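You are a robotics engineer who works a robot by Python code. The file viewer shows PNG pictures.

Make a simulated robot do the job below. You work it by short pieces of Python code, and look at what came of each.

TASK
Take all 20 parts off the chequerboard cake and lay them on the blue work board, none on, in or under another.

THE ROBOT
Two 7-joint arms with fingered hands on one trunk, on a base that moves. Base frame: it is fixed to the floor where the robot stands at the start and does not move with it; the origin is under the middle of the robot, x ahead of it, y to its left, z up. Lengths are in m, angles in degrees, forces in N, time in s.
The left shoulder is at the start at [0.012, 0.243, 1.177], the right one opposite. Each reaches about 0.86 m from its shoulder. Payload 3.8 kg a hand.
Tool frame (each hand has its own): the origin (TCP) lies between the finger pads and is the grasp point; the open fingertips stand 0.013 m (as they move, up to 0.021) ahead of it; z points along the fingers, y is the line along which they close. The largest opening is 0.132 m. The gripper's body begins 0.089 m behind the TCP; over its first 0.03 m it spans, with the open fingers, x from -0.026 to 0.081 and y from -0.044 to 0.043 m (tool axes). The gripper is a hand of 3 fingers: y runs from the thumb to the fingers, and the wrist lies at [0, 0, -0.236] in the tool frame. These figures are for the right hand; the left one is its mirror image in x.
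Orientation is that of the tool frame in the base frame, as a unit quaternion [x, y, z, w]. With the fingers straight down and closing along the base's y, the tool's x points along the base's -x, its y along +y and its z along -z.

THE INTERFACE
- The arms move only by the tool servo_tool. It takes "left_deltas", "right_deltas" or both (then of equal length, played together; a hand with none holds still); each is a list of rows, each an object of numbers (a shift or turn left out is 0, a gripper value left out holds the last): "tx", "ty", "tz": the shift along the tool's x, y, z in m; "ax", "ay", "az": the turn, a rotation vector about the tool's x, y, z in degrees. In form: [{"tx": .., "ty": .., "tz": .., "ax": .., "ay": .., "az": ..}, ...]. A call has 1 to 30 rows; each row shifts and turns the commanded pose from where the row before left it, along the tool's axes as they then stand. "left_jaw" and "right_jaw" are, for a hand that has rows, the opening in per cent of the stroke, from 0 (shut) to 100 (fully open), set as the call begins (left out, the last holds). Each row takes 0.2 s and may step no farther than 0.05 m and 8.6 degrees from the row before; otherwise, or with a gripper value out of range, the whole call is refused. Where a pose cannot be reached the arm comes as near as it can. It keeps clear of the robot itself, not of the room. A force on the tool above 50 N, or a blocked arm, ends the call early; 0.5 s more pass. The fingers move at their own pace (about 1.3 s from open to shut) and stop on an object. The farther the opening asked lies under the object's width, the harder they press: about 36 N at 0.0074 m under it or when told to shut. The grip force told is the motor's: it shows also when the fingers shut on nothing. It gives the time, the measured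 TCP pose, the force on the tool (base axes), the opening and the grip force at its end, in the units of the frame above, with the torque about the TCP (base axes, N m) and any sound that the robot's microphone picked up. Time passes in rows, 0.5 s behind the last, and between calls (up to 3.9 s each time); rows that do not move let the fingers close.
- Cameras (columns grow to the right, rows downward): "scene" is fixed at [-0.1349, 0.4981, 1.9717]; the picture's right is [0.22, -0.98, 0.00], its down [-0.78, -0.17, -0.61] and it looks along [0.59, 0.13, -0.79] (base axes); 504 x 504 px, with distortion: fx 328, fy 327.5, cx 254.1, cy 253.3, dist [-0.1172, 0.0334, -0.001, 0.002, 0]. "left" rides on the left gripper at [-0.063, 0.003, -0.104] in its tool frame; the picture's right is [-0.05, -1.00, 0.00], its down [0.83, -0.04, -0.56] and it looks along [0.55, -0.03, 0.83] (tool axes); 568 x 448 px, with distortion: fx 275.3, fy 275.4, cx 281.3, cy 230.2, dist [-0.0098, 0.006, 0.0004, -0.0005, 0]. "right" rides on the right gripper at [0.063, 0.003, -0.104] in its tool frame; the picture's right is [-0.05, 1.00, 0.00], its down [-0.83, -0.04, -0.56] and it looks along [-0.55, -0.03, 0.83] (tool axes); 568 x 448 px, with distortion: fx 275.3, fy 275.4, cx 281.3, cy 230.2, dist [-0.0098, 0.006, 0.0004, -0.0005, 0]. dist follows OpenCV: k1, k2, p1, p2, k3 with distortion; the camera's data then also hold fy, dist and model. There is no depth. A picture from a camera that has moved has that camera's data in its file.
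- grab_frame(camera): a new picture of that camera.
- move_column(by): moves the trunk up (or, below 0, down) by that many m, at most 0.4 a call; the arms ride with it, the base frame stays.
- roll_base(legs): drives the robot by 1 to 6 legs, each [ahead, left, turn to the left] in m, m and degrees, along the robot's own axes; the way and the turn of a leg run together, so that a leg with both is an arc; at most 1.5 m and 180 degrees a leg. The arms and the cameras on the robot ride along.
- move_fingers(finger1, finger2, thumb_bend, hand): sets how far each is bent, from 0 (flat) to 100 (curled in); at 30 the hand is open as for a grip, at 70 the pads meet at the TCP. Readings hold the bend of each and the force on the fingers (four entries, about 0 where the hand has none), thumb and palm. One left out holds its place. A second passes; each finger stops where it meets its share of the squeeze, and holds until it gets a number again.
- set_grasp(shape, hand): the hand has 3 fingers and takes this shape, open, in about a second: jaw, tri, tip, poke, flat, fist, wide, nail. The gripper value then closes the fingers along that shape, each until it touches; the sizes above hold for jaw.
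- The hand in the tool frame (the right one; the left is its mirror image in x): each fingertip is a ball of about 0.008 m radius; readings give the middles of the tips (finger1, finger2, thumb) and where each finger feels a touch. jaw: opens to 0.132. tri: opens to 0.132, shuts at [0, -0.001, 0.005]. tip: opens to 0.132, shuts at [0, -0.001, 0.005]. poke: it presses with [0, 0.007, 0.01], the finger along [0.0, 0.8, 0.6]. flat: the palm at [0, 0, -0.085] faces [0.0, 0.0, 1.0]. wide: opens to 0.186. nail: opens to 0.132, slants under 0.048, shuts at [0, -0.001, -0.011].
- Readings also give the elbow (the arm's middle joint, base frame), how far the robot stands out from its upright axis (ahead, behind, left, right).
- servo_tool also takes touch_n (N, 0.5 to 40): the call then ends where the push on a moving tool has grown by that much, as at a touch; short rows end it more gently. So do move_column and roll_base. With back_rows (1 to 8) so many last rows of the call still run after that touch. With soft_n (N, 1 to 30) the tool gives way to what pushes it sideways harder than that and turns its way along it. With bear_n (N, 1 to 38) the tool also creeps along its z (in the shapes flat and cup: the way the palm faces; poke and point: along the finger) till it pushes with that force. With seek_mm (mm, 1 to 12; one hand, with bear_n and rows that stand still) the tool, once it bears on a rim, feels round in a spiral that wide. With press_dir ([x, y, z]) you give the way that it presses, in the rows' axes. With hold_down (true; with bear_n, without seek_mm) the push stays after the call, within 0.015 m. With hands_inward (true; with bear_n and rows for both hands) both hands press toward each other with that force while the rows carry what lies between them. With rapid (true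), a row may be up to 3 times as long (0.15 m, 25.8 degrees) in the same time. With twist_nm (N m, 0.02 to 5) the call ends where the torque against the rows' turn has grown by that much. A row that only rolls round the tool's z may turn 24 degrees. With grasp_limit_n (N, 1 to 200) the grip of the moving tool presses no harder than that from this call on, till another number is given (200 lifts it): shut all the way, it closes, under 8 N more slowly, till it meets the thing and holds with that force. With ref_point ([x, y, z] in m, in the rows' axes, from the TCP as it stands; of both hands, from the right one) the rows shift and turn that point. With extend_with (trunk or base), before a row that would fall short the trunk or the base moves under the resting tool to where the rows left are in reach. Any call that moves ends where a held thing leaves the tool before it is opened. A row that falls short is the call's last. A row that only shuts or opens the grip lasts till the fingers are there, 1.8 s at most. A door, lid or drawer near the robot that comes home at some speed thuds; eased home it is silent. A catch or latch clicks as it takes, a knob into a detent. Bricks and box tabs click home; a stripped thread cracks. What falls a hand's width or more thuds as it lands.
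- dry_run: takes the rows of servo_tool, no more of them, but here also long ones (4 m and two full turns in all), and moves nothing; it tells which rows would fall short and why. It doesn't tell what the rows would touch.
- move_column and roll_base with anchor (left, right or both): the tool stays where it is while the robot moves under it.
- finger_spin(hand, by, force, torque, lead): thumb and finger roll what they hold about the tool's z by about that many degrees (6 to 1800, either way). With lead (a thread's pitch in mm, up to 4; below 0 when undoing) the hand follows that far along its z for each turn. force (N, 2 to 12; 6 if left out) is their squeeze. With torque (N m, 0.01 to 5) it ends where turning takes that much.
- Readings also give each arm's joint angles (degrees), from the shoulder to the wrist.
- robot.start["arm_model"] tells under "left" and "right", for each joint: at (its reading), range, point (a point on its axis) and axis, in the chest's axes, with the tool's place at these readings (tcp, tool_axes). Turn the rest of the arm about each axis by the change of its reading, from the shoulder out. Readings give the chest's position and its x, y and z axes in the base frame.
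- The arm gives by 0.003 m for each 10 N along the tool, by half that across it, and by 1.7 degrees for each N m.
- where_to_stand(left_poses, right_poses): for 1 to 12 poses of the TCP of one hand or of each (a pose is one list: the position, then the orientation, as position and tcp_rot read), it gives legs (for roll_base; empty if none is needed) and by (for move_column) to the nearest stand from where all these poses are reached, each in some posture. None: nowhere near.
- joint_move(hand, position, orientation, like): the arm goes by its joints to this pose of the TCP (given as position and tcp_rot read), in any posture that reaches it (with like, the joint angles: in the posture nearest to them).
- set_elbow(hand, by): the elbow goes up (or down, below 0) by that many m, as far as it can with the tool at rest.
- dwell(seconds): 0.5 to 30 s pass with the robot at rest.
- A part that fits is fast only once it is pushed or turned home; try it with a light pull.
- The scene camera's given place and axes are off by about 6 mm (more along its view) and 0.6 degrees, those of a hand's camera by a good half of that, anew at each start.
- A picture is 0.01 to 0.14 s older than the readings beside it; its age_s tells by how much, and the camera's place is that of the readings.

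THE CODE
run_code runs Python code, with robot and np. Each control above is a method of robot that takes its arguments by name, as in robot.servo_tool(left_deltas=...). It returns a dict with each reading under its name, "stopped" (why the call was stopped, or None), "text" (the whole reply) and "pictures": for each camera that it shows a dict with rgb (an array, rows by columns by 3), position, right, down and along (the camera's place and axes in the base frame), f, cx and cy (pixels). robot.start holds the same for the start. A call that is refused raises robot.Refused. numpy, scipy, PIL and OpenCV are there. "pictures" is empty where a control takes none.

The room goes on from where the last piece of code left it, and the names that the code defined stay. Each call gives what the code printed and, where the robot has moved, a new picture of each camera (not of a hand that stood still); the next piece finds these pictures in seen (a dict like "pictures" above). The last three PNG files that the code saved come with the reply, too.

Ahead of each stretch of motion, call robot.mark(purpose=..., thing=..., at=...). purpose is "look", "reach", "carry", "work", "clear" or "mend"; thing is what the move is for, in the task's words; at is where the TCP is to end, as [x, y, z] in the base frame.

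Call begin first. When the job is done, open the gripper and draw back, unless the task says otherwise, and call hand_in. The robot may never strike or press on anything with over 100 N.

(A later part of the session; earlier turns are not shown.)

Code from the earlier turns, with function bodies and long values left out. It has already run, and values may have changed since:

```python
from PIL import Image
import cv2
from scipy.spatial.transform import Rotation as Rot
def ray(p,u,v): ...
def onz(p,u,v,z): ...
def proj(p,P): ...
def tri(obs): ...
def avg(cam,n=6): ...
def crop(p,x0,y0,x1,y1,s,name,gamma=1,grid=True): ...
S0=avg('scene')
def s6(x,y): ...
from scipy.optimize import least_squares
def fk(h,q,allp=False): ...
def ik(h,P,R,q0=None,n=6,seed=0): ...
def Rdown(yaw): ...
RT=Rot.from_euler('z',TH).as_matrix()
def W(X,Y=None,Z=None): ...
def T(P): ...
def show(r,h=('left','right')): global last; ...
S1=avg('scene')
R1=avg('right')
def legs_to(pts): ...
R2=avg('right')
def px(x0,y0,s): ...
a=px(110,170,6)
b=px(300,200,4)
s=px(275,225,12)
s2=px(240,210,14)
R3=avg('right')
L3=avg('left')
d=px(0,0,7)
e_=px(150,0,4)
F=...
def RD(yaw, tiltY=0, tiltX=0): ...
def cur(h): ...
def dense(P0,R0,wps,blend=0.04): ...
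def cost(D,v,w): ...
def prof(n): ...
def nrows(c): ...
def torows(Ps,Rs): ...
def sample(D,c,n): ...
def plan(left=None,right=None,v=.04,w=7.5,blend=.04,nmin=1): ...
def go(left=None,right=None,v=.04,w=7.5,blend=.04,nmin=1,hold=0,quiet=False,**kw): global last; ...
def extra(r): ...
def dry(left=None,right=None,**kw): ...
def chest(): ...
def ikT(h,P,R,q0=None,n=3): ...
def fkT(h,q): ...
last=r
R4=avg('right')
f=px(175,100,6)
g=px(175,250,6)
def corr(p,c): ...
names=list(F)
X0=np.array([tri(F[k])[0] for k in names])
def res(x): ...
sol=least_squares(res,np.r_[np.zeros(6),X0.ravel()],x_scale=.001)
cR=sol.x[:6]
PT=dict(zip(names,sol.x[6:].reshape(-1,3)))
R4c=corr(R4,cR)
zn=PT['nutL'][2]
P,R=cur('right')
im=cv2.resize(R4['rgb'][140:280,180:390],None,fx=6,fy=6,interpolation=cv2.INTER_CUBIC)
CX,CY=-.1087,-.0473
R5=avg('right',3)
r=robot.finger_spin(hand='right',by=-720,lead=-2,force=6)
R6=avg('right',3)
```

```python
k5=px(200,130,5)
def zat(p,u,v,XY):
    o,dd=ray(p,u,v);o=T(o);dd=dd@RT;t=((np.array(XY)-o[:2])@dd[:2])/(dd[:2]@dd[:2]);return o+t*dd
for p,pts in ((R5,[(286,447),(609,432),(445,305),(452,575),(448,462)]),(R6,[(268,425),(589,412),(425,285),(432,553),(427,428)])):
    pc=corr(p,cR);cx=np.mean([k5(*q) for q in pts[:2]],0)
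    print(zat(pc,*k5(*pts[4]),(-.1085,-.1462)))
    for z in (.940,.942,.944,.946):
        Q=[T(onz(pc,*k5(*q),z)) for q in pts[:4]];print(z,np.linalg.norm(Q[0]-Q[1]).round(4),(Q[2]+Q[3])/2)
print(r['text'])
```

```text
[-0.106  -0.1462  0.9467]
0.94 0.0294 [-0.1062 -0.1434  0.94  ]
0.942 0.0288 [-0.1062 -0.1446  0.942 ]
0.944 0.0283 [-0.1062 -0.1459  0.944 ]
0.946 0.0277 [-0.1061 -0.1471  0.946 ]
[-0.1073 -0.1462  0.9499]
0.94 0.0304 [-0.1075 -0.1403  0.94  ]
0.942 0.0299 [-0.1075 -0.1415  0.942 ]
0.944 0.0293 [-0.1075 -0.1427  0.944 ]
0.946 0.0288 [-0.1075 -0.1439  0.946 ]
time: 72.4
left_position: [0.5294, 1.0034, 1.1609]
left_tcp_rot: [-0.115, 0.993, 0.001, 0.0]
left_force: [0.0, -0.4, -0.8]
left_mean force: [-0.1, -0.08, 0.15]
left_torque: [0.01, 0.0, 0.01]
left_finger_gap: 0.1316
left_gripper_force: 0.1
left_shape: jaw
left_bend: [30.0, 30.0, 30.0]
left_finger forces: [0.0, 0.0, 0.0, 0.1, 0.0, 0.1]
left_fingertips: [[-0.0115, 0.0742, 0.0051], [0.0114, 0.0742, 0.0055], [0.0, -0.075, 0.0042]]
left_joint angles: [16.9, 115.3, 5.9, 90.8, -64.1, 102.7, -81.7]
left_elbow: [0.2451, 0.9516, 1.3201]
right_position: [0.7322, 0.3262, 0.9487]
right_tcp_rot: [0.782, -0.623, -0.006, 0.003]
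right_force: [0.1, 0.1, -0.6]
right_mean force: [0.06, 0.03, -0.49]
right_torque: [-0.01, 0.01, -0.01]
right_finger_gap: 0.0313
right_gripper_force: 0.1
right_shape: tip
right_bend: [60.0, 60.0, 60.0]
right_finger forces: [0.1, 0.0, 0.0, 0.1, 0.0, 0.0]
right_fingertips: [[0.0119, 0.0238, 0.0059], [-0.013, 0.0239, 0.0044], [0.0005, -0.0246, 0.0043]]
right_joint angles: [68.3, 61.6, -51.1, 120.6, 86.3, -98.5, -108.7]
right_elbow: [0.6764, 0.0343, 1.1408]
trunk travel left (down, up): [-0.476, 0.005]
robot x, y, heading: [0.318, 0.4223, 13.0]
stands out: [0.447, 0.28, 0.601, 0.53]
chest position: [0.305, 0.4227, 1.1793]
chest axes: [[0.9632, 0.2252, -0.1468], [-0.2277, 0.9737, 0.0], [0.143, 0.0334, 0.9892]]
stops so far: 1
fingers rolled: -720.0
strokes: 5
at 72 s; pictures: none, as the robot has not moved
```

```python
robot.mark(purpose='work',thing='right nut of the cake lid',at=list(W(CX+.001,-.1462,.96)))
r=robot.finger_spin(hand='right',by=-1800,lead=-2,force=6);show(r,['right']);extra(r);print(r['right_fingertips'],r['right_finger forces'])
R7=avg('right',3);crop(R7,200,130,380,290,5,'a.png',.7)
```

```text
t 128.9 stopped it has come off its thread and is still held
right T [-0.1099 -0.1439  0.9574] F [-0.7, 0.0, -1.4] tq [0.04, 0.02, -0.01] gap 0.0207 gf 6.0 q [69.6, 61.7, -51.3, 120.5, 87.6, -99.0, -148.5]
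  > stops so far: 1
  > fingers rolled: -760.0
  > strokes: 5
  > stopped: it has come off its thread and is still held
[[0.0125, 0.018, 0.0051], [-0.0121, 0.0173, 0.0047], [0.0001, -0.0197, 0.004]] [3.7, 3.2, 0.1, 0.0, 5.9, 0.0]
at 129 s; pictures: scene, right, a.png
```

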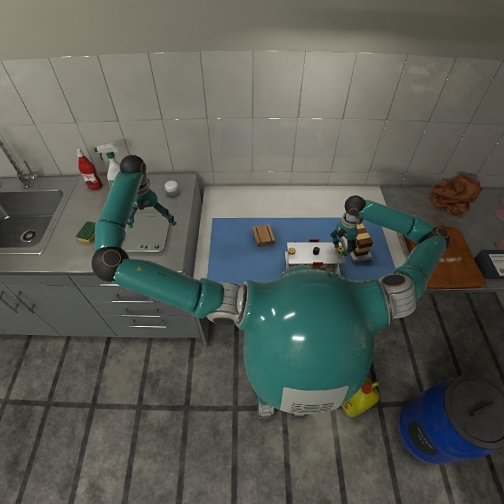

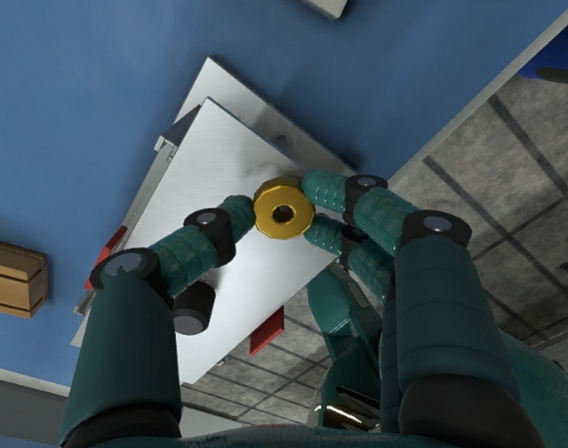

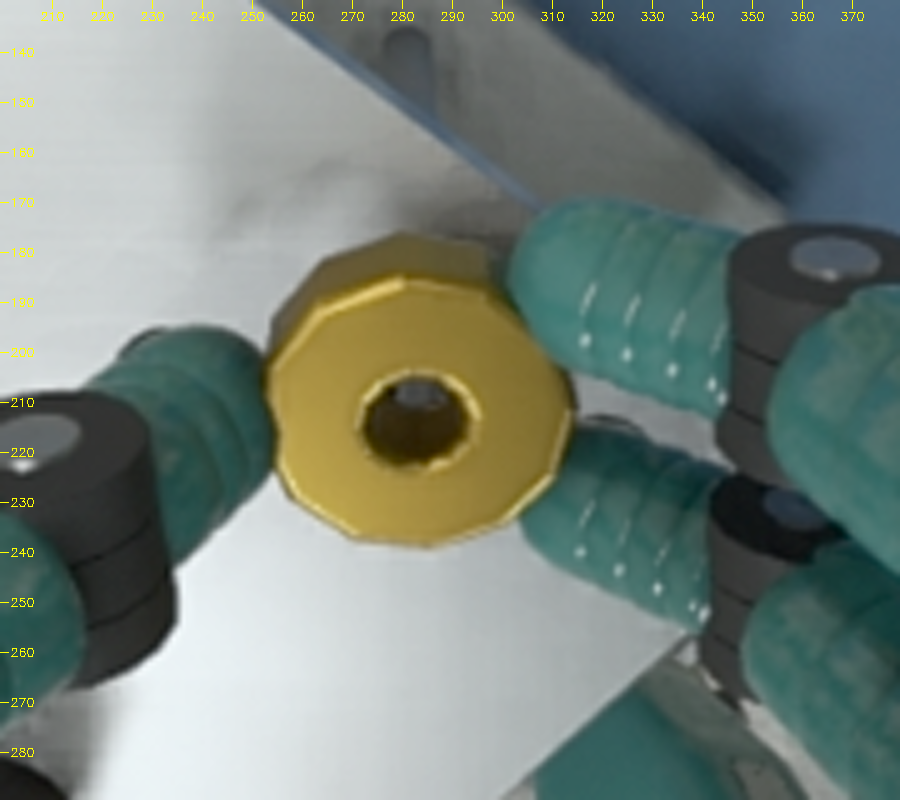

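```python
SO={'knobtop':s(497,287),'tabF_R':s(574,447),'tabB_L':s(412,168),'tabB_R':s(531,167),'tabF_L':s(456,449),'baseFR':s(803,640),'nutL':s(201,303),'lidFL':s(166,461),'lidBL':s(144,208),'rackFRtop':s2(495,420),'rackFLtop':s2(245,465),'rackBLtop':s2(172,240),'rackBRtop':s2(415,197)}
def res(c): return np.r_[c[:3]/.006,c[3:]/.01,np.concatenate([(proj(corr(S0,c),PT[k])[0]-SO[k])/.6 for k in SO])]
sol=least_squares(res,np.zeros(6),x_scale=.001);cS=sol.x;print(cS,np.sqrt(np.mean(sol.fun**2)))
def ortho(p,z,Xr=(-.26,.26),Yr=(-.48,.48),res=.0007,gamma=.8,step=.05):
    xs=np.arange(Xr[1],Xr[0],-res);ys=np.arange(Yr[1],Yr[0],-res)
    G=np.stack(np.meshgrid(xs,ys,indexing='ij'),-1).reshape(-1,2);P=W(np.c_[G,np.full(len(G),z)])
    Pc=P-p['position'];c=np.stack([Pc@p['right'],Pc@p['down'],Pc@p['along']],1);ok=c[:,2]>.02
    x=c[:,0]/np.maximum(c[:,2],.02);y=c[:,1]/np.maximum(c[:,2],.02);k1,k2,p1,p2,_=p['dist'];r2=x*x+y*y;k=1+k1*r2+k2*r2*r2
    u=p['f']*(x*k+2*p1*x*y+p2*(r2+2*x*x))+p['cx'];v=p['fy']*(y*k+p1*(r2+2*y*y)+2*p2*x*y)+p['cy'];u[~ok]=-10
    im=cv2.remap(p['rgb'],u.reshape(len(xs),-1).astype(np.float32),v.reshape(len(xs),-1).astype(np.float32),cv2.INTER_CUBIC)
    im=(255*(im/255.)**gamma).astype(np.uint8);ov=im.copy()
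    for X in np.arange(np.ceil(Xr[0]/step),Xr[1]/step)*step:
        i=int(round((Xr[1]-X)/res));cv2.line(ov,(0,i),(im.shape[1],i),(255,255,0),1);cv2.putText(im,'%.2f'%X,(2,i-2),0,.42,(255,0,255),1);cv2.putText(ov,'%.2f'%X,(2,i-2),0,.42,(255,0,255),1)
    for Y in np.arange(np.ceil(Yr[0]/step),Yr[1]/step)*step:
        j=int(round((Yr[1]-Y)/res));cv2.line(ov,(j,0),(j,im.shape[0]),(255,255,0),1);cv2.putText(im,'%.2f'%Y,(j+2,12),0,.42,(255,0,255),1);cv2.putText(ov,'%.2f'%Y,(j+2,12),0,.42,(255,0,255),1)
    return cv2.addWeighted(im,.7,ov,.3,0)
Image.fromarray(ortho(corr(S1,cS),.825)).save('a.png')
Image.fromarray(np.vstack([ortho(corr(R1,cR),.825,res=.001),ortho(corr(R3,cR),.825,res=.001)])).save('b.png')
Image.fromarray(np.vstack([ortho(corr(R4,cR),.825,res=.001),ortho(L3,.825,res=.001)])).save('c.png')
```

```text
[ 0.0037 -0.0019 -0.0044 -0.0011  0.0043 -0.0011] 0.5668224683832005
at 129 s; pictures: a.png, b.png, c.png
```

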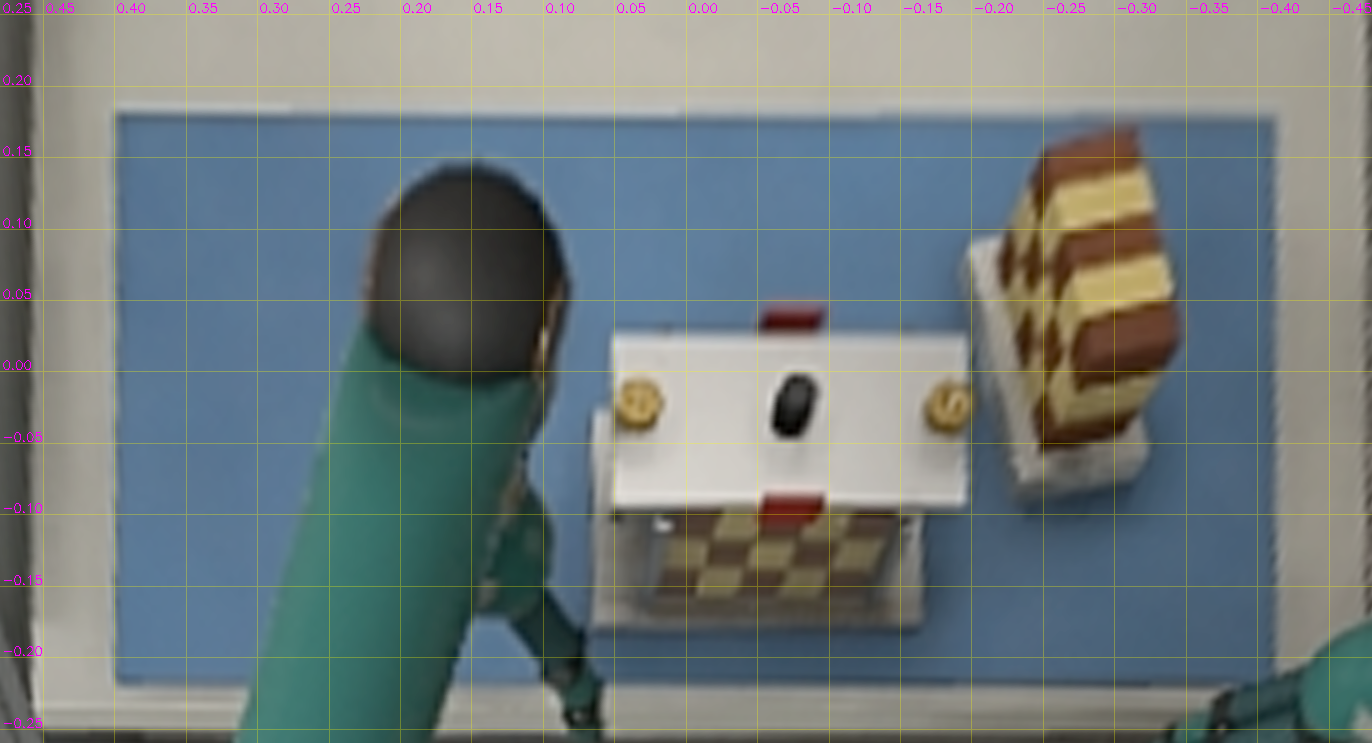

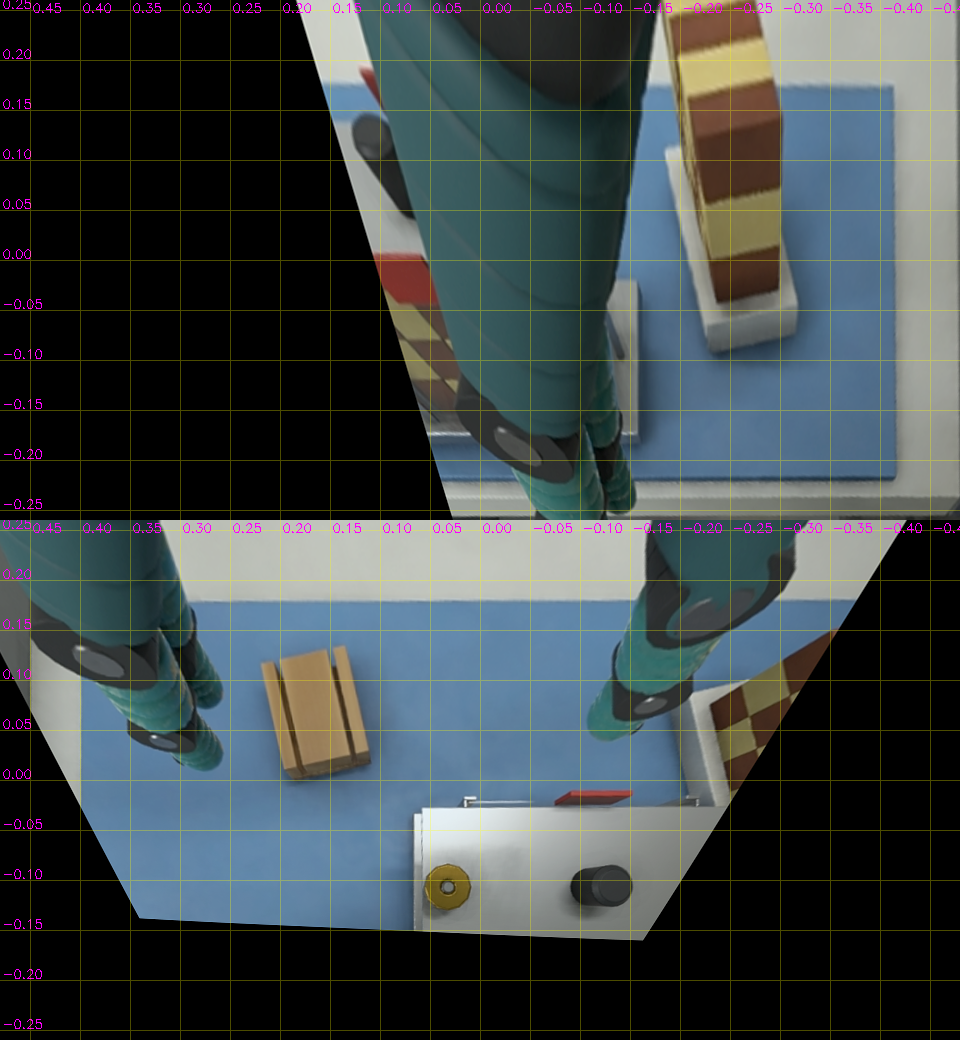

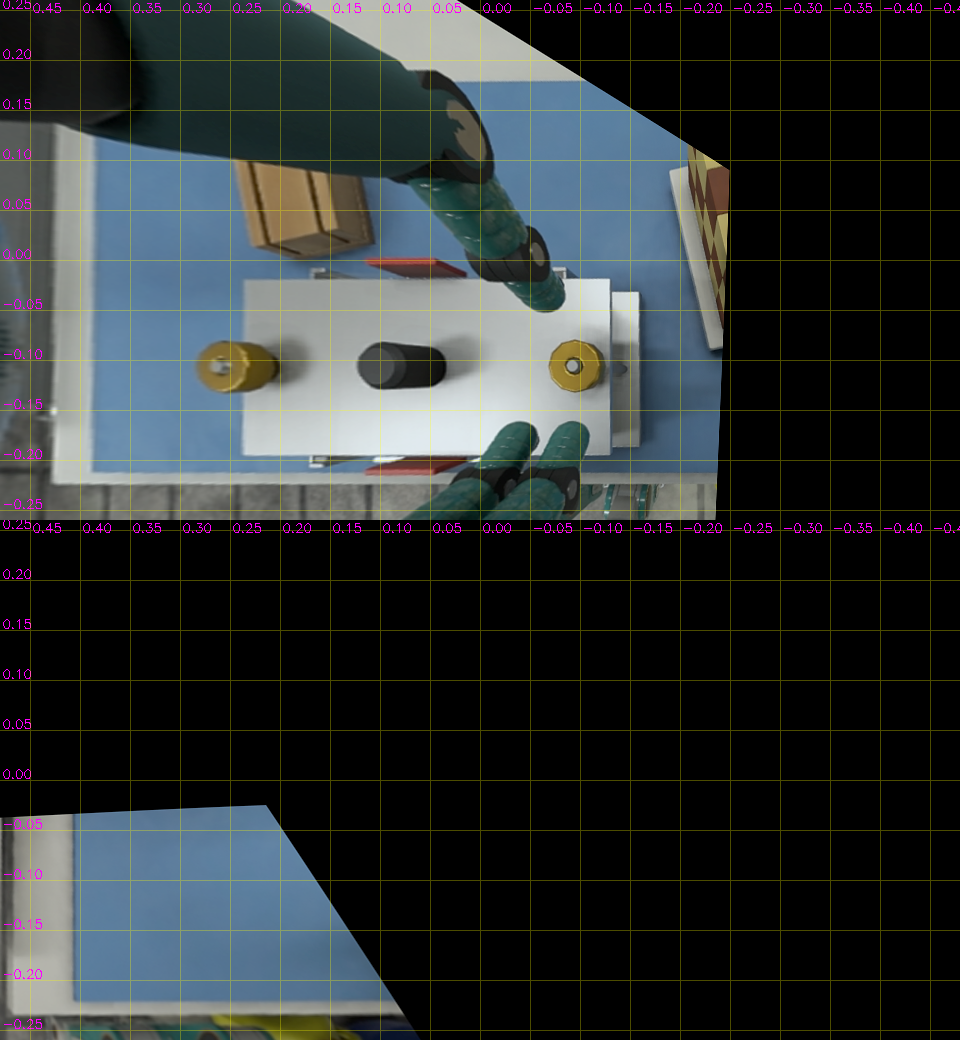

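```python
p=T(cur('right')[0])
robot.mark(purpose='carry',thing='right nut',at=list(W(-.068,-.378,.844)))
r=go(right=[((p[0],p[1],.995),cur('right')[1],.02),((-.125,-.27,.99),RD(200),.06),((-.068,-.378,.95),RD(180),.05),((-.068,-.378,.856),RD(180))],v=.035)
r=go(right=[((-.068,-.378,.836),RD(180))],v=.004,touch_n=2)
print(r['right_finger forces'])
```

```text
t 132.4 stopped None
right T [-0.0668 -0.3802  0.8563] F [0.4, 0.6, -0.5] tq [0.0, 0.02, -0.02] gap 0.0197 gf 35.9 q [48.7, 81.8, -50.7, 98.9, 85.2, -77.8, -151.8]
  > right joints allow a turn about the tool's z of: [320.0, -20.0]
  > stops so far: 1
t 134.2 stopped stopped in row 6 (right hand): the force on the tool changed by as much as was asked; the commanded pose now lies on the row's line, as far along as the tool got
right T [-0.0674 -0.3759  0.8447] F [-0.2, 0.2, 0.1] tq [-0.04, -0.01, 0.03] gap 0.0201 gf 35.9 q [47.8, 81.1, -51.1, 99.2, 83.9, -76.5, -150.9]
  > right joints allow a turn about the tool's z of: [320.0, -20.0]
  > stops so far: 1
  > stopped in row 6 (right hand): the force on the tool changed by as much as was asked; the commanded pose now lies on the row's line, as far along as the tool got
[21.4, 19.2, 0.0, 0.1, 34.4, 0.1]
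at 134 s; pictures: scene, right
```

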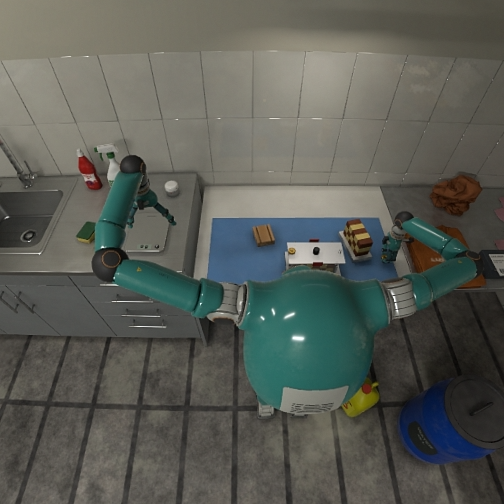

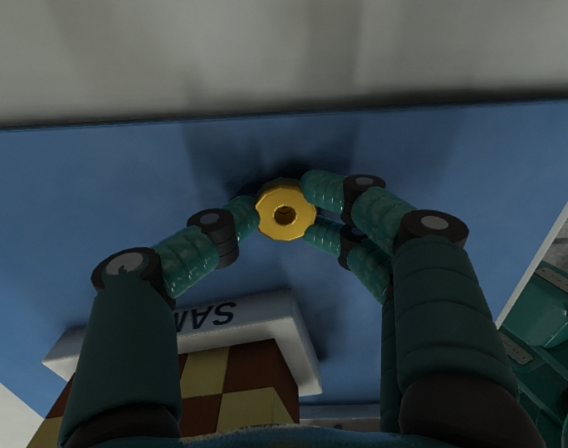

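```python
def go(left=None,right=None,v=.04,w=7.5,blend=.04,nmin=1,hold=0,pre=0,quiet=False,**kw):
    global last
    pl=plan(left,right,v,w,blend,nmin)
    for k in pl: pl[k]=[{'tx':0.}]*pre+pl[k]+[{'tx':0.}]*hold
    n=len(next(iter(pl.values())));assert n<=30,n
    r=robot.servo_tool(**pl,**kw);last=r
    if not quiet or r['stopped']: show(r,[k[:-7] for k in pl])
    extra(r)
    return r
def extra(r):
    for ln in r['text'].split('\n'):
        if not ln.startswith(('left_','right_','time','trunk travel','robot x','stands out','chest','stops so far','left joints','right joints','stopped')): print('  >',ln)
def pos(h): return T(cur(h)[0])
p=pos('right')
robot.mark(purpose='clear',thing='right nut',at=list(W(-.11,-.29,1.02)))
r=go(right=[((p[0],p[1],.99),RD(180),.05),((-.11,-.29,1.02),RD(180))],pre=1,right_jaw=36)
R8=avg('right',3)
robot.mark(purpose='reach',thing='left nut of the cake lid',at=list(W(CX,.06,1.0)))
r=robot.set_grasp(shape='tip',hand='left');last=r
e,q=ikT('left',(CX,.06,1.0),RD(180),[90,45,-72,110,-85,88,88]);print(e,q)
r=robot.joint_move(hand='left',position=[float(x) for x in W(CX,.06,1.0)],orientation=[float(x) for x in Rot.from_matrix(RD(180)).as_quat()],like=[float(x) for x in q]);show(r);extra(r)
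```

```text
t 137.3 stopped None
right T [-0.1097 -0.2911  1.0171] F [-0.2, -0.3, -0.7] tq [0.04, -0.01, 0.02] gap 0.0475 gf 0.1 q [62.7, 87.2, -40.7, 118.2, 98.7, -96.4, -132.3]
0.000853598528155844 [102.5924  40.4239 -76.5523 107.1964 -80.8276  86.2285  87.9525]
t 142.3 stopped None
left T [-0.1089  0.0595  0.9991] F [0.4, -0.3, 0.0] tq [0.02, 0.01, 0.03] gap 0.1316 gf 0.0 q [101.7, 40.4, -75.8, 107.3, -81.3, 86.8, 87.9]
right T [-0.1102 -0.2908  1.0174] F [0.3, 0.0, 0.0] tq [-0.02, 0.0, 0.0] gap 0.0475 gf 0.1 q [63.5, 87.7, -42.1, 118.1, 99.0, -95.7, -132.5]
at 142 s; pictures: scene, right, left
```

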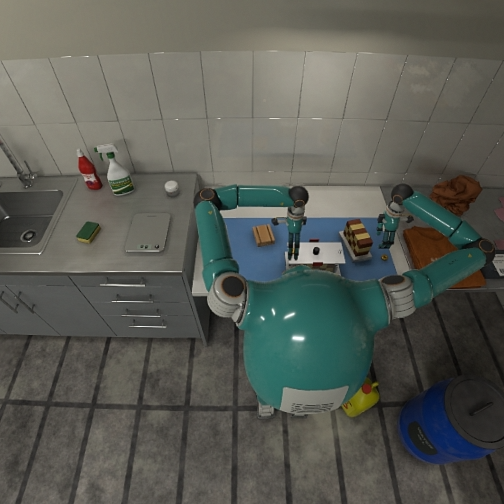

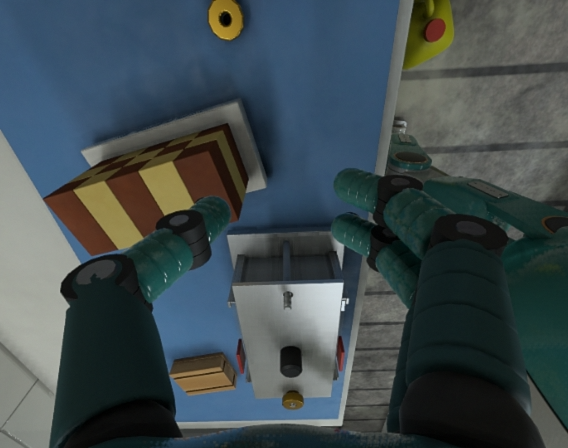

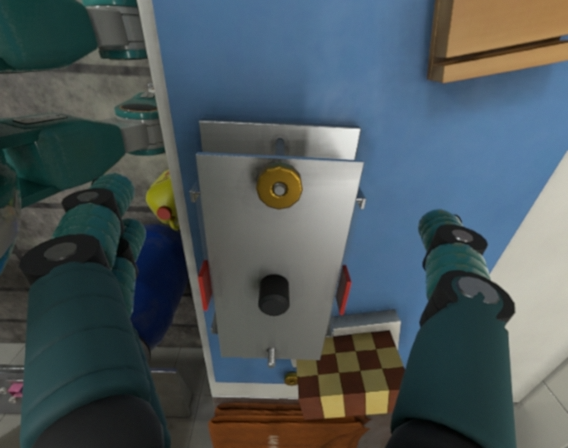

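```python
L4=avg('left')
crop(L4,175,110,385,250,6,'a.png',.8)
crop(L4,175,250,385,390,6,'b.png',.8)
crop(R8,215,220,365,340,8,'c.png',.6)
```

```text
at 142 s; pictures: a.png, b.png, c.png
```

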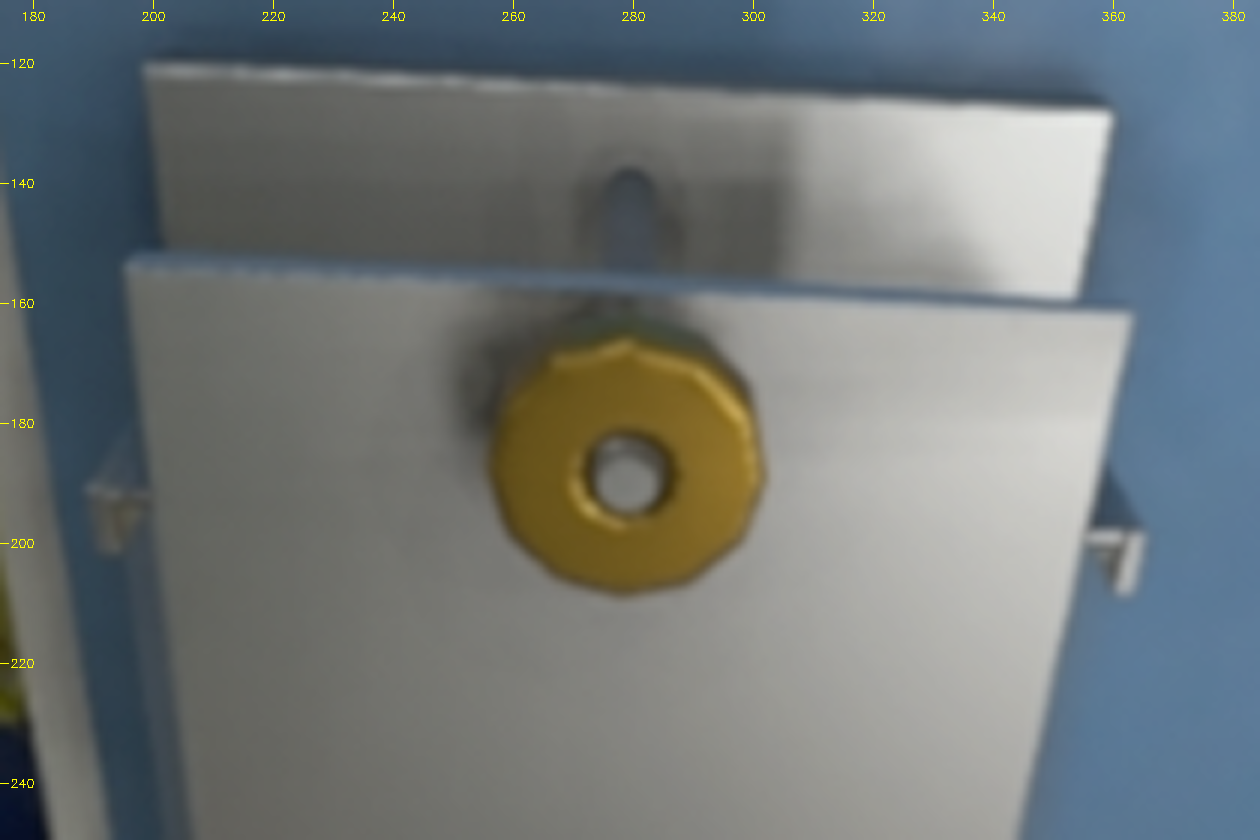

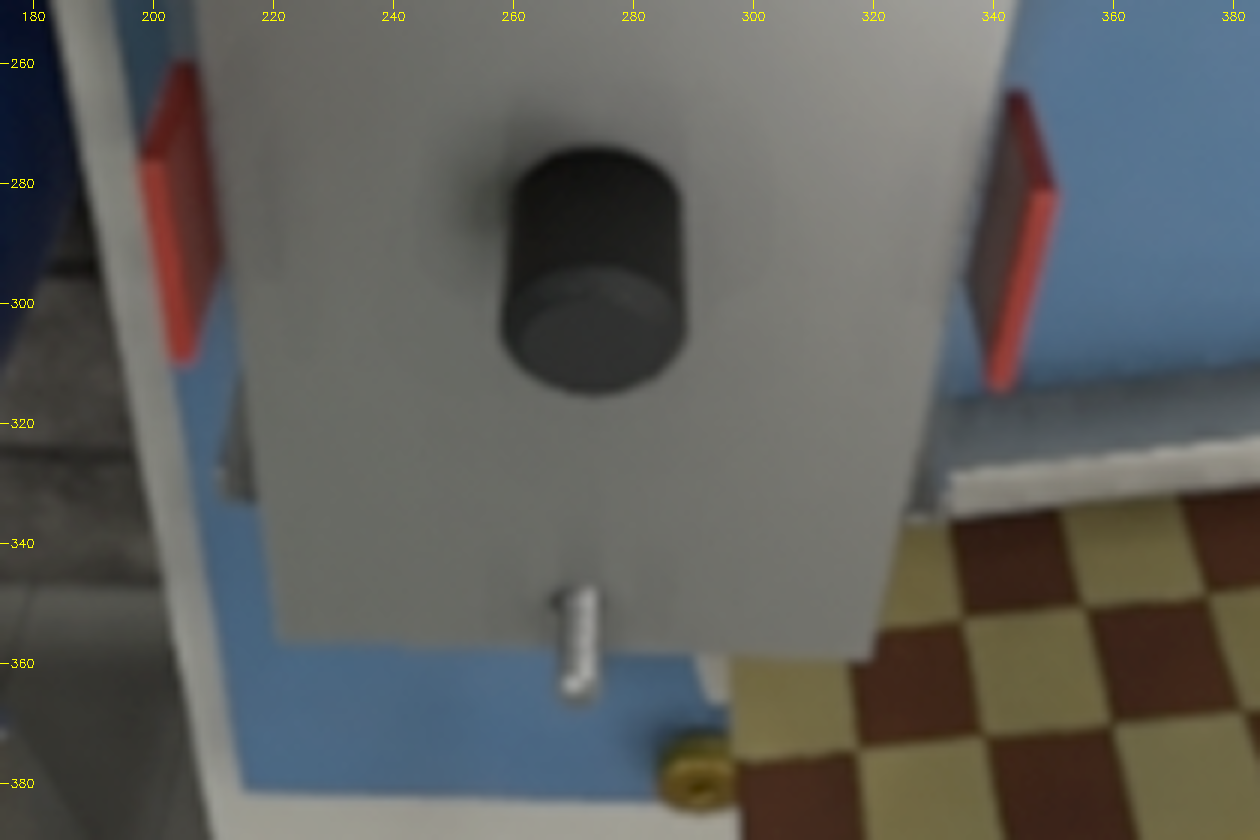

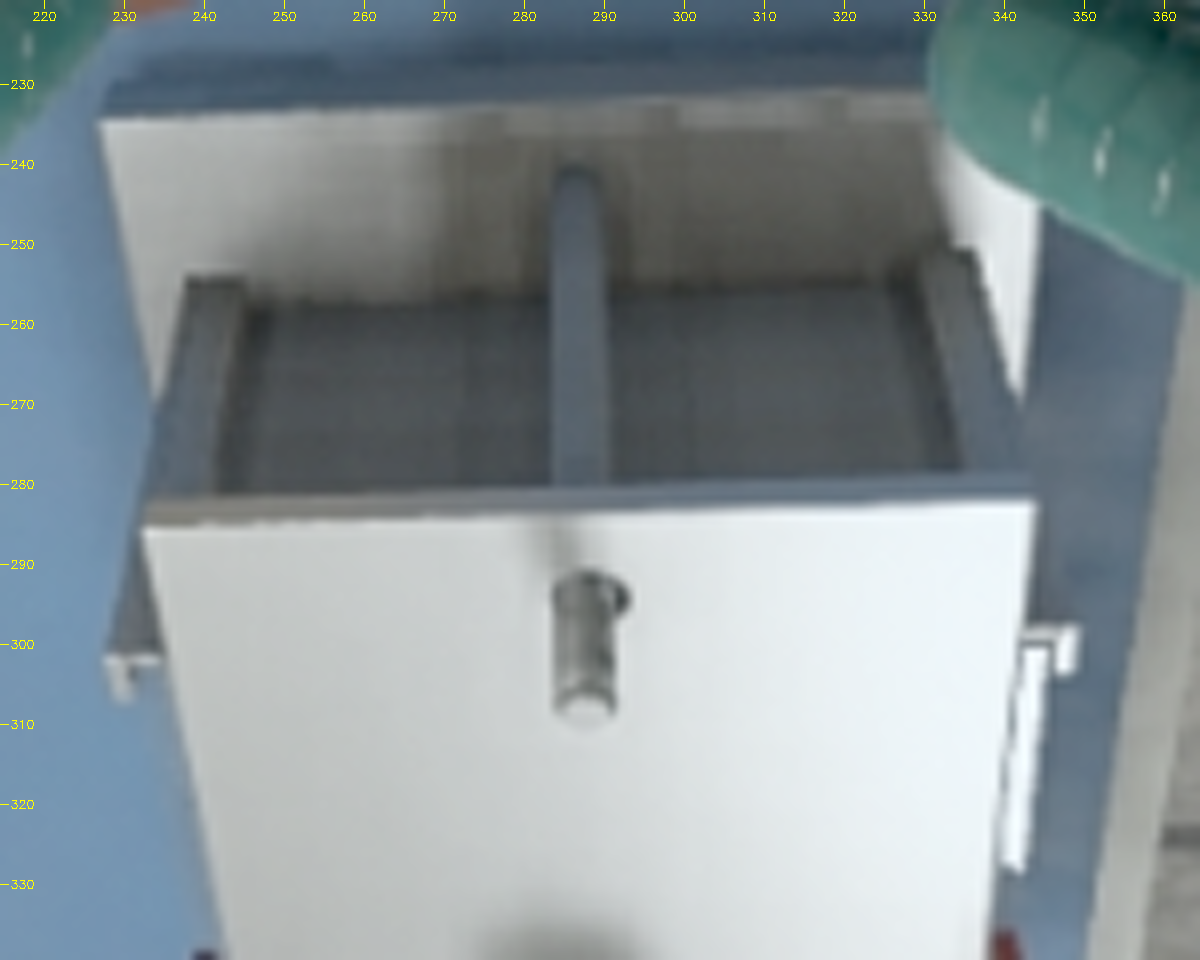

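```python
f4=px(175,110,6);g4=px(175,250,6)
LO={'nutL':f4(628,467),'lidFL':f4(126,267),'lidBL':f4(1133,313),'knobtop':g4(594,345),'tabF_L':g4(150,157),'tabF_R':g4(182,362),'tabB_L':g4(1046,188),'tabB_R':g4(1001,390)}
def res(c): return np.r_[c[:3]/.003,c[3:]/.006,np.concatenate([(proj(corr(L4,c),PT[k])[0]-LO[k])/.6 for k in LO])]
sol=least_squares(res,np.zeros(6),x_scale=.001);cL=sol.x;print(cL,np.sqrt(np.mean(sol.fun**2)))
print(T(onz(L4,*LO['nutL'],.9405)),T(onz(corr(L4,cL),*LO['nutL'],.9405)))
robot.mark(purpose='reach',thing='left nut of the cake lid',at=list(W(CX+.0005,.0513,.946)))
r=go(left=[((CX+.0005,.0513,.98),RD(180),.015),((CX+.0005,.0513,.9462),RD(180))],v=.012,left_jaw=33)
L5=avg('left',3);crop(L5,200,130,380,290,5,'a.png',.7)
```

```text
[ 0.0015 -0.0039  0.0024  0.0061 -0.0004 -0.0013] 0.8475154463159444
[-0.1101  0.0465  0.9405] [-0.1089  0.0516  0.9405]
t 144.2 stopped None
left T [-0.1081  0.0521  0.9475] F [-0.3, 0.5, 0.6] tq [-0.02, 0.02, 0.0] gap 0.0406 gf 0.0 q [97.5, 37.2, -79.5, 106.4, -87.2, 82.9, 88.9]
at 144 s; pictures: scene, left, a.png
```

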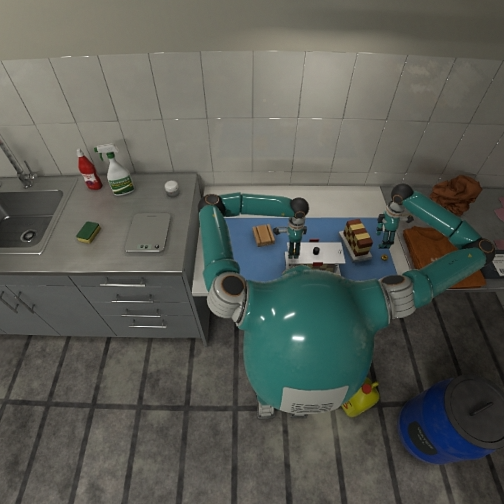

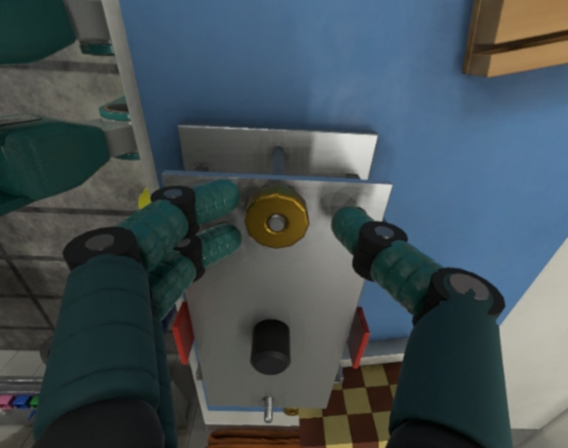

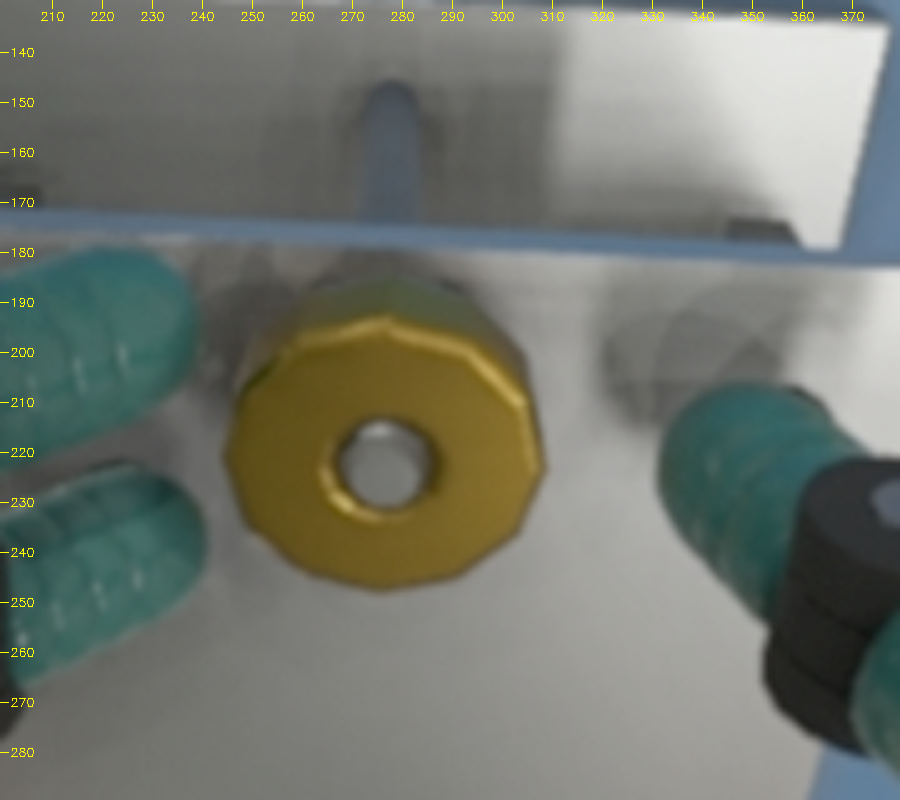

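```python
r=go(left=[((CX-.0012,.0516,.9453),RD(180))],v=.012)
robot.mark(purpose='work',thing='left nut of the cake lid',at=list(W(CX,.0513,.958)))
r=robot.finger_spin(hand='left',by=-1800,lead=-2,force=6);show(r,['left']);extra(r);print(r['left_fingertips'],r['left_finger forces'])
```

```text
t 144.8 stopped None
left T [-0.11    0.0502  0.9462] F [0.5, 0.1, 0.5] tq [-0.02, 0.0, -0.01] gap 0.0439 gf 0.1 q [97.4, 37.0, -79.6, 106.6, -87.5, 82.8, 89.3]
t 214.7 stopped None
left T [-0.109   0.0534  0.9509] F [0.8, 0.5, -0.1] tq [-0.01, 0.02, -0.04] gap 0.0292 gf 0.1 q [88.9, 34.6, -68.4, 106.0, -92.7, 93.9, 149.2]
  > fingers rolled: -960.0
  > strokes: 6
[[-0.0127, 0.0238, 0.0055], [0.0116, 0.0235, 0.0059], [0.0, -0.0249, 0.0053]] [0.0, 0.0, 0.0, 0.0, 0.0, 0.0]
at 215 s; pictures: scene, left
```

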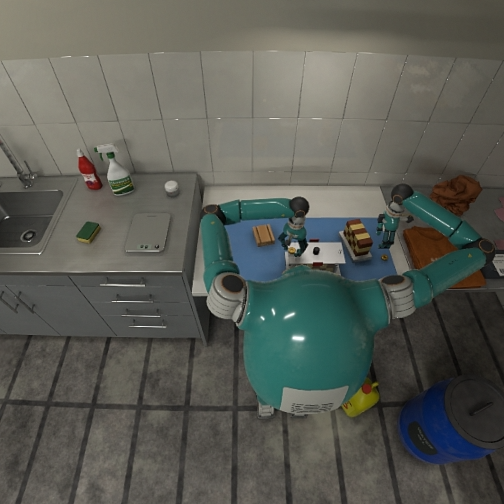

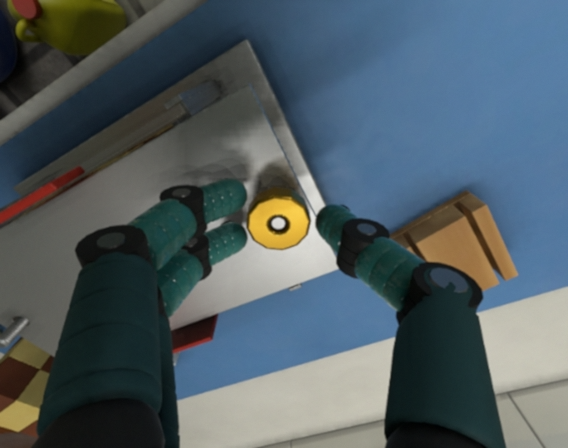

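```python
r=robot.finger_spin(hand='left',by=-1800,lead=-2,force=6);show(r,['left']);extra(r);print(r['left_fingertips'],r['left_finger forces'])
```

```text
t 284.2 stopped it has come off its thread and is still held
left T [-0.109   0.0525  0.9568] F [-0.7, 0.2, 0.7] tq [0.0, -0.02, -0.02] gap 0.023 gf 5.9 q [88.2, 34.2, -66.3, 105.9, -92.8, 95.7, 149.9]
  > fingers rolled: -720.0
  > strokes: 8
[[-0.0113, 0.0182, 0.0054], [0.012, 0.0173, 0.0049], [0.0005, -0.0201, 0.0043]] [3.4, 2.4, 0.0, 0.1, 5.6, 0.0]
at 284 s; pictures: scene, left
```

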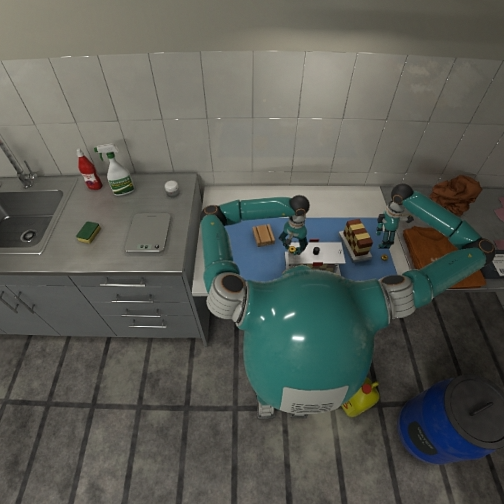

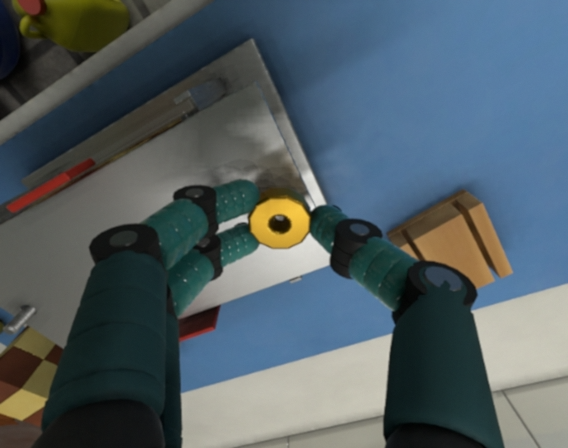

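```python
p=pos('left')
robot.mark(purpose='carry',thing='left nut',at=list(W(-.037,.135,.844)))
r=go(left=[((p[0],p[1],.995),cur('left')[1],.02),((-.037,.135,.985),RD(190),.05),((-.037,.135,.853),RD(180))],
     right=[((CX+.001,CY-.01,1.015),RD(180),.04),((CX+.001,CY,.985),RD(180))],v=.03,right_jaw=33)
r=go(left=[((-.037,.135,.838),RD(180))],v=.004,touch_n=2)
R9=avg('right',3);crop(R9,170,60,400,400,3,'a.png',.7)
```

```text
t 287.5 stopped None
left T [-0.0369  0.1351  0.8546] F [0.5, -0.6, -0.7] tq [0.0, 0.0, 0.0] gap 0.0223 gf 36.4 q [76.6, 41.3, -70.5, 96.2, -102.9, 85.9, 70.0]
right T [-0.108  -0.0483  0.9873] F [0.7, 0.4, -0.4] tq [0.0, 0.01, -0.01] gap 0.0433 gf 0.0 q [83.0, 48.2, -58.5, 115.6, 90.0, -99.7, -96.3]
t 289.2 stopped stopped in row 6 (left hand): the force on the tool changed by as much as was asked; the commanded pose now lies on the row's line, as far along as the tool got
left T [-0.0378  0.1347  0.8442] F [-0.3, 1.3, 1.0] tq [-0.02, 0.02, -0.02] gap 0.0223 gf 36.1 q [75.8, 40.8, -71.1, 95.5, -103.8, 85.0, 69.3]
at 289 s; pictures: scene, right, left, a.png
```

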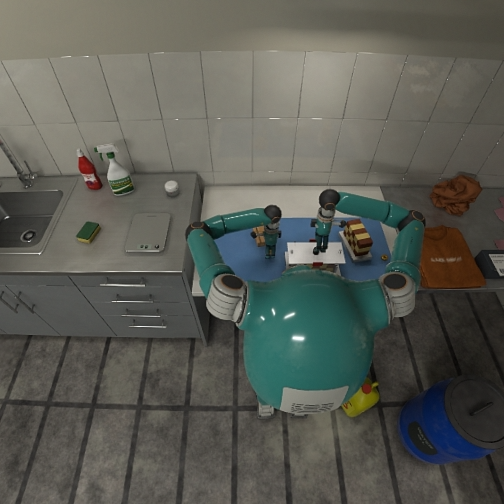

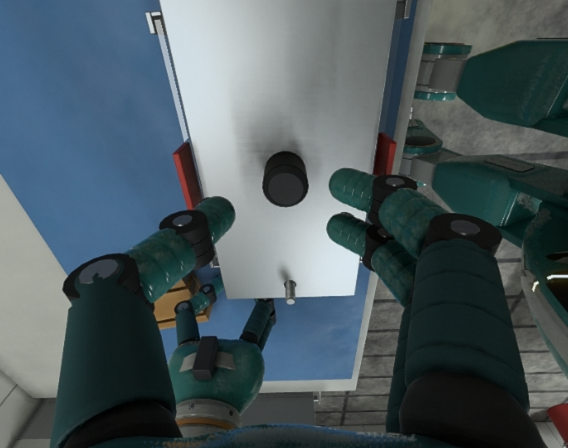

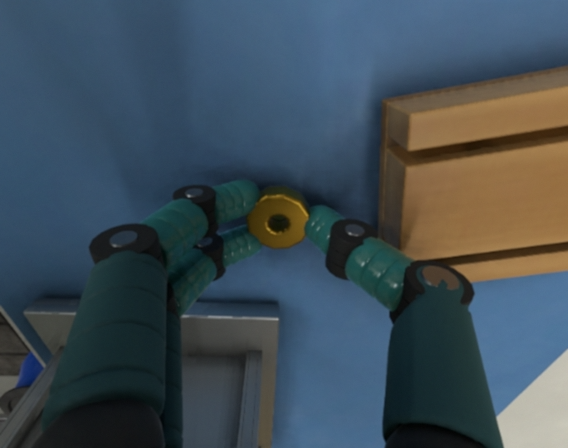

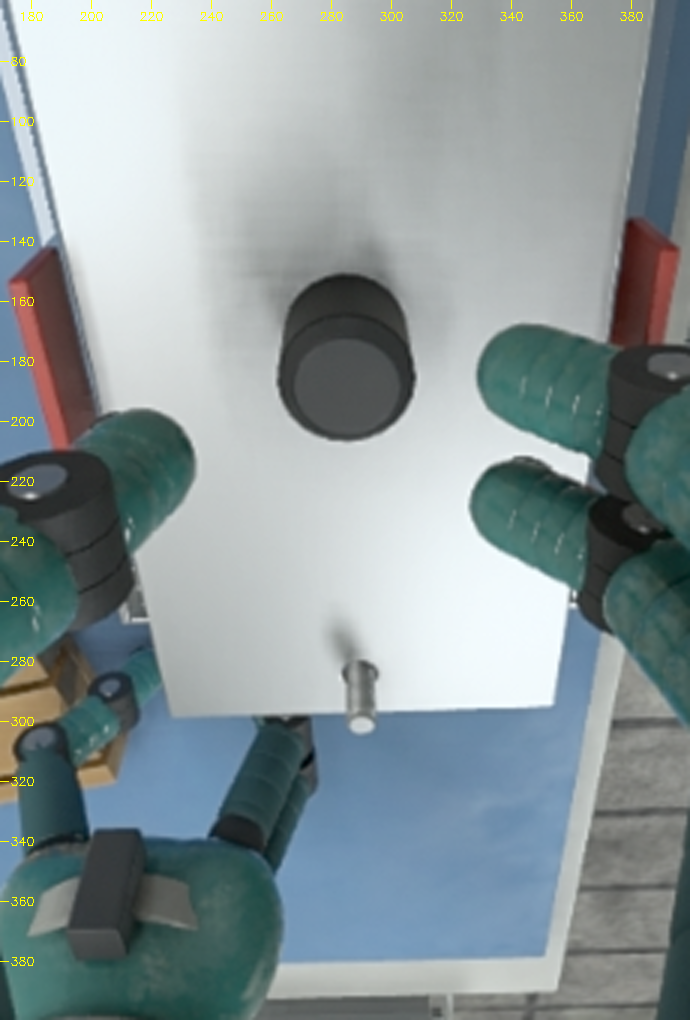

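```python
k9=px(170,60,3);R9c=corr(R9,cR)
print('knob',T(onz(R9c,*k9(346,385),.951)),np.linalg.norm(onz(R9c,*k9(277,370),.948)-onz(R9c,*k9(416,370),.948)))
P,R=cur('right')
def toolpt(pc,u,v,x):
    o,dd=ray(pc,u,v);o=R.T@(o-P);dd=R.T@dd;return o+dd*(x-o[0])/dd[0]
for x in (.009,.012):
    print(x,'gap44 thumb',toolpt(R9c,180,220,x),toolpt(R9c,98,270,x),'f1',toolpt(R9c,393,181,x+.012),toolpt(R9c,462,225,x+.012))
    print(x,'open  thumb',toolpt(R9c,101,224,x),toolpt(R9c,86,274,x),'f1',toolpt(R9c,473,185,x+.012),toolpt(R9c,500,235,x+.012))
Pl,Rl=cur('left');L6=corr(seen['left'],cL)
for (u,v),(u2,v2) in [((207,289),(354,229)),((183,306),(438,277))]:
    for x in (.009,.012):
        o,dd=ray(R9c,u,v);o=Rl.T@(o-Pl);dd=Rl.T@dd;A=o+dd*(x-o[0])/dd[0]
        o,dd=ray(L6,u2,v2);o=Rl.T@(o-Pl);dd=Rl.T@dd;B=o+dd*(-x-o[0])/dd[0];print(A,B)
```

```text
knob [-0.1084 -0.0462  0.951 ] 0.026006113299954562
0.009 gap44 thumb [ 0.009  -0.0405 -0.0135] [ 0.009  -0.0572 -0.0413] f1 [ 0.021   0.0395 -0.0121] [ 0.021   0.0477 -0.0422]
0.009 open  thumb [ 0.009  -0.0712 -0.0141] [ 0.009  -0.0599 -0.0429] f1 [ 0.021   0.0647 -0.0179] [ 0.021   0.0545 -0.0473]
0.012 gap44 thumb [ 0.012  -0.0382 -0.0185] [ 0.012  -0.0539 -0.0448] f1 [ 0.024   0.0367 -0.0187] [ 0.024   0.0444 -0.0466]
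0.012 open  thumb [ 0.012  -0.0672 -0.0192] [ 0.012  -0.0565 -0.0463] f1 [ 0.024   0.0601 -0.0241] [ 0.024   0.0506 -0.0514]
[ 0.009  -0.0279 -0.012 ] [-0.009  -0.029  -0.0091]
[ 0.012  -0.0267 -0.015 ] [-0.012  -0.0274 -0.0138]
[ 0.009  -0.0494 -0.0373] [-0.009 -0.05  -0.035]
[ 0.012  -0.0479 -0.04  ] [-0.012  -0.0472 -0.0384]
at 289 s; pictures: none, as the robot has not moved
```

```python
p=pos('left')
robot.mark(purpose='reach',thing='cake lid',at=list(W(CX+.0012,-.0466,.949)))
r=go(left=[((p[0],p[1],.95),RD(180),.05),((-.09,.15,1.02),RD(180))],right=[((CX+.0012,-.0466,.975),RD(180),.01),((CX+.0012,-.0466,.949),RD(180))],pre=1,left_jaw=34)
L7=avg('left',3)
r=robot.servo_tool(right_deltas=[{'tx':0.}],right_jaw=0,grasp_limit_n=30);show(r,['right']);print(r['right_finger forces'],r['right_fingertips'])
p=pos('right')
robot.mark(purpose='carry',thing='cake lid',at=list(W(-.157,-.29,.853)))
r=go(right=[((p[0],p[1],p[2]+.035),None)],v=.008,touch_n=15)
```

```text
t 292.0 stopped None
left T [-0.0897  0.1502  1.0219] F [-0.2, 0.0, 0.2] tq [-0.01, 0.0, 0.0] gap 0.0441 gf 0.1 q [88.2, 51.1, -59.0, 111.6, -84.7, 100.0, 79.3]
right T [-0.1063 -0.0459  0.9482] F [-1.0, -0.5, 0.5] tq [0.05, -0.01, 0.01] gap 0.0433 gf 0.1 q [79.5, 47.0, -61.2, 115.4, 85.1, -96.9, -96.9]
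t 293.5 stopped None
right T [-0.1065 -0.0461  0.948 ] F [-0.8, 0.4, -0.2] tq [-0.06, 0.01, -0.01] gap 0.0169 gf 20.9 q [79.5, 47.0, -61.3, 115.4, 85.1, -96.9, -96.9]
[10.5, 8.1, 0.0, 0.0, 17.3, 0.0] [[0.0118, 0.017, 0.0054], [-0.0116, 0.0154, 0.0049], [-0.0001, -0.0171, 0.004]]
t 295.7 stopped None
right T [-0.1088 -0.0469  0.9836] F [0.0, 0.6, -2.8] tq [0.03, 0.0, -0.01] gap 0.0176 gf 30.1 q [82.7, 47.8, -58.6, 115.6, 89.5, -99.6, -96.1]
at 296 s; pictures: scene, right, left
```

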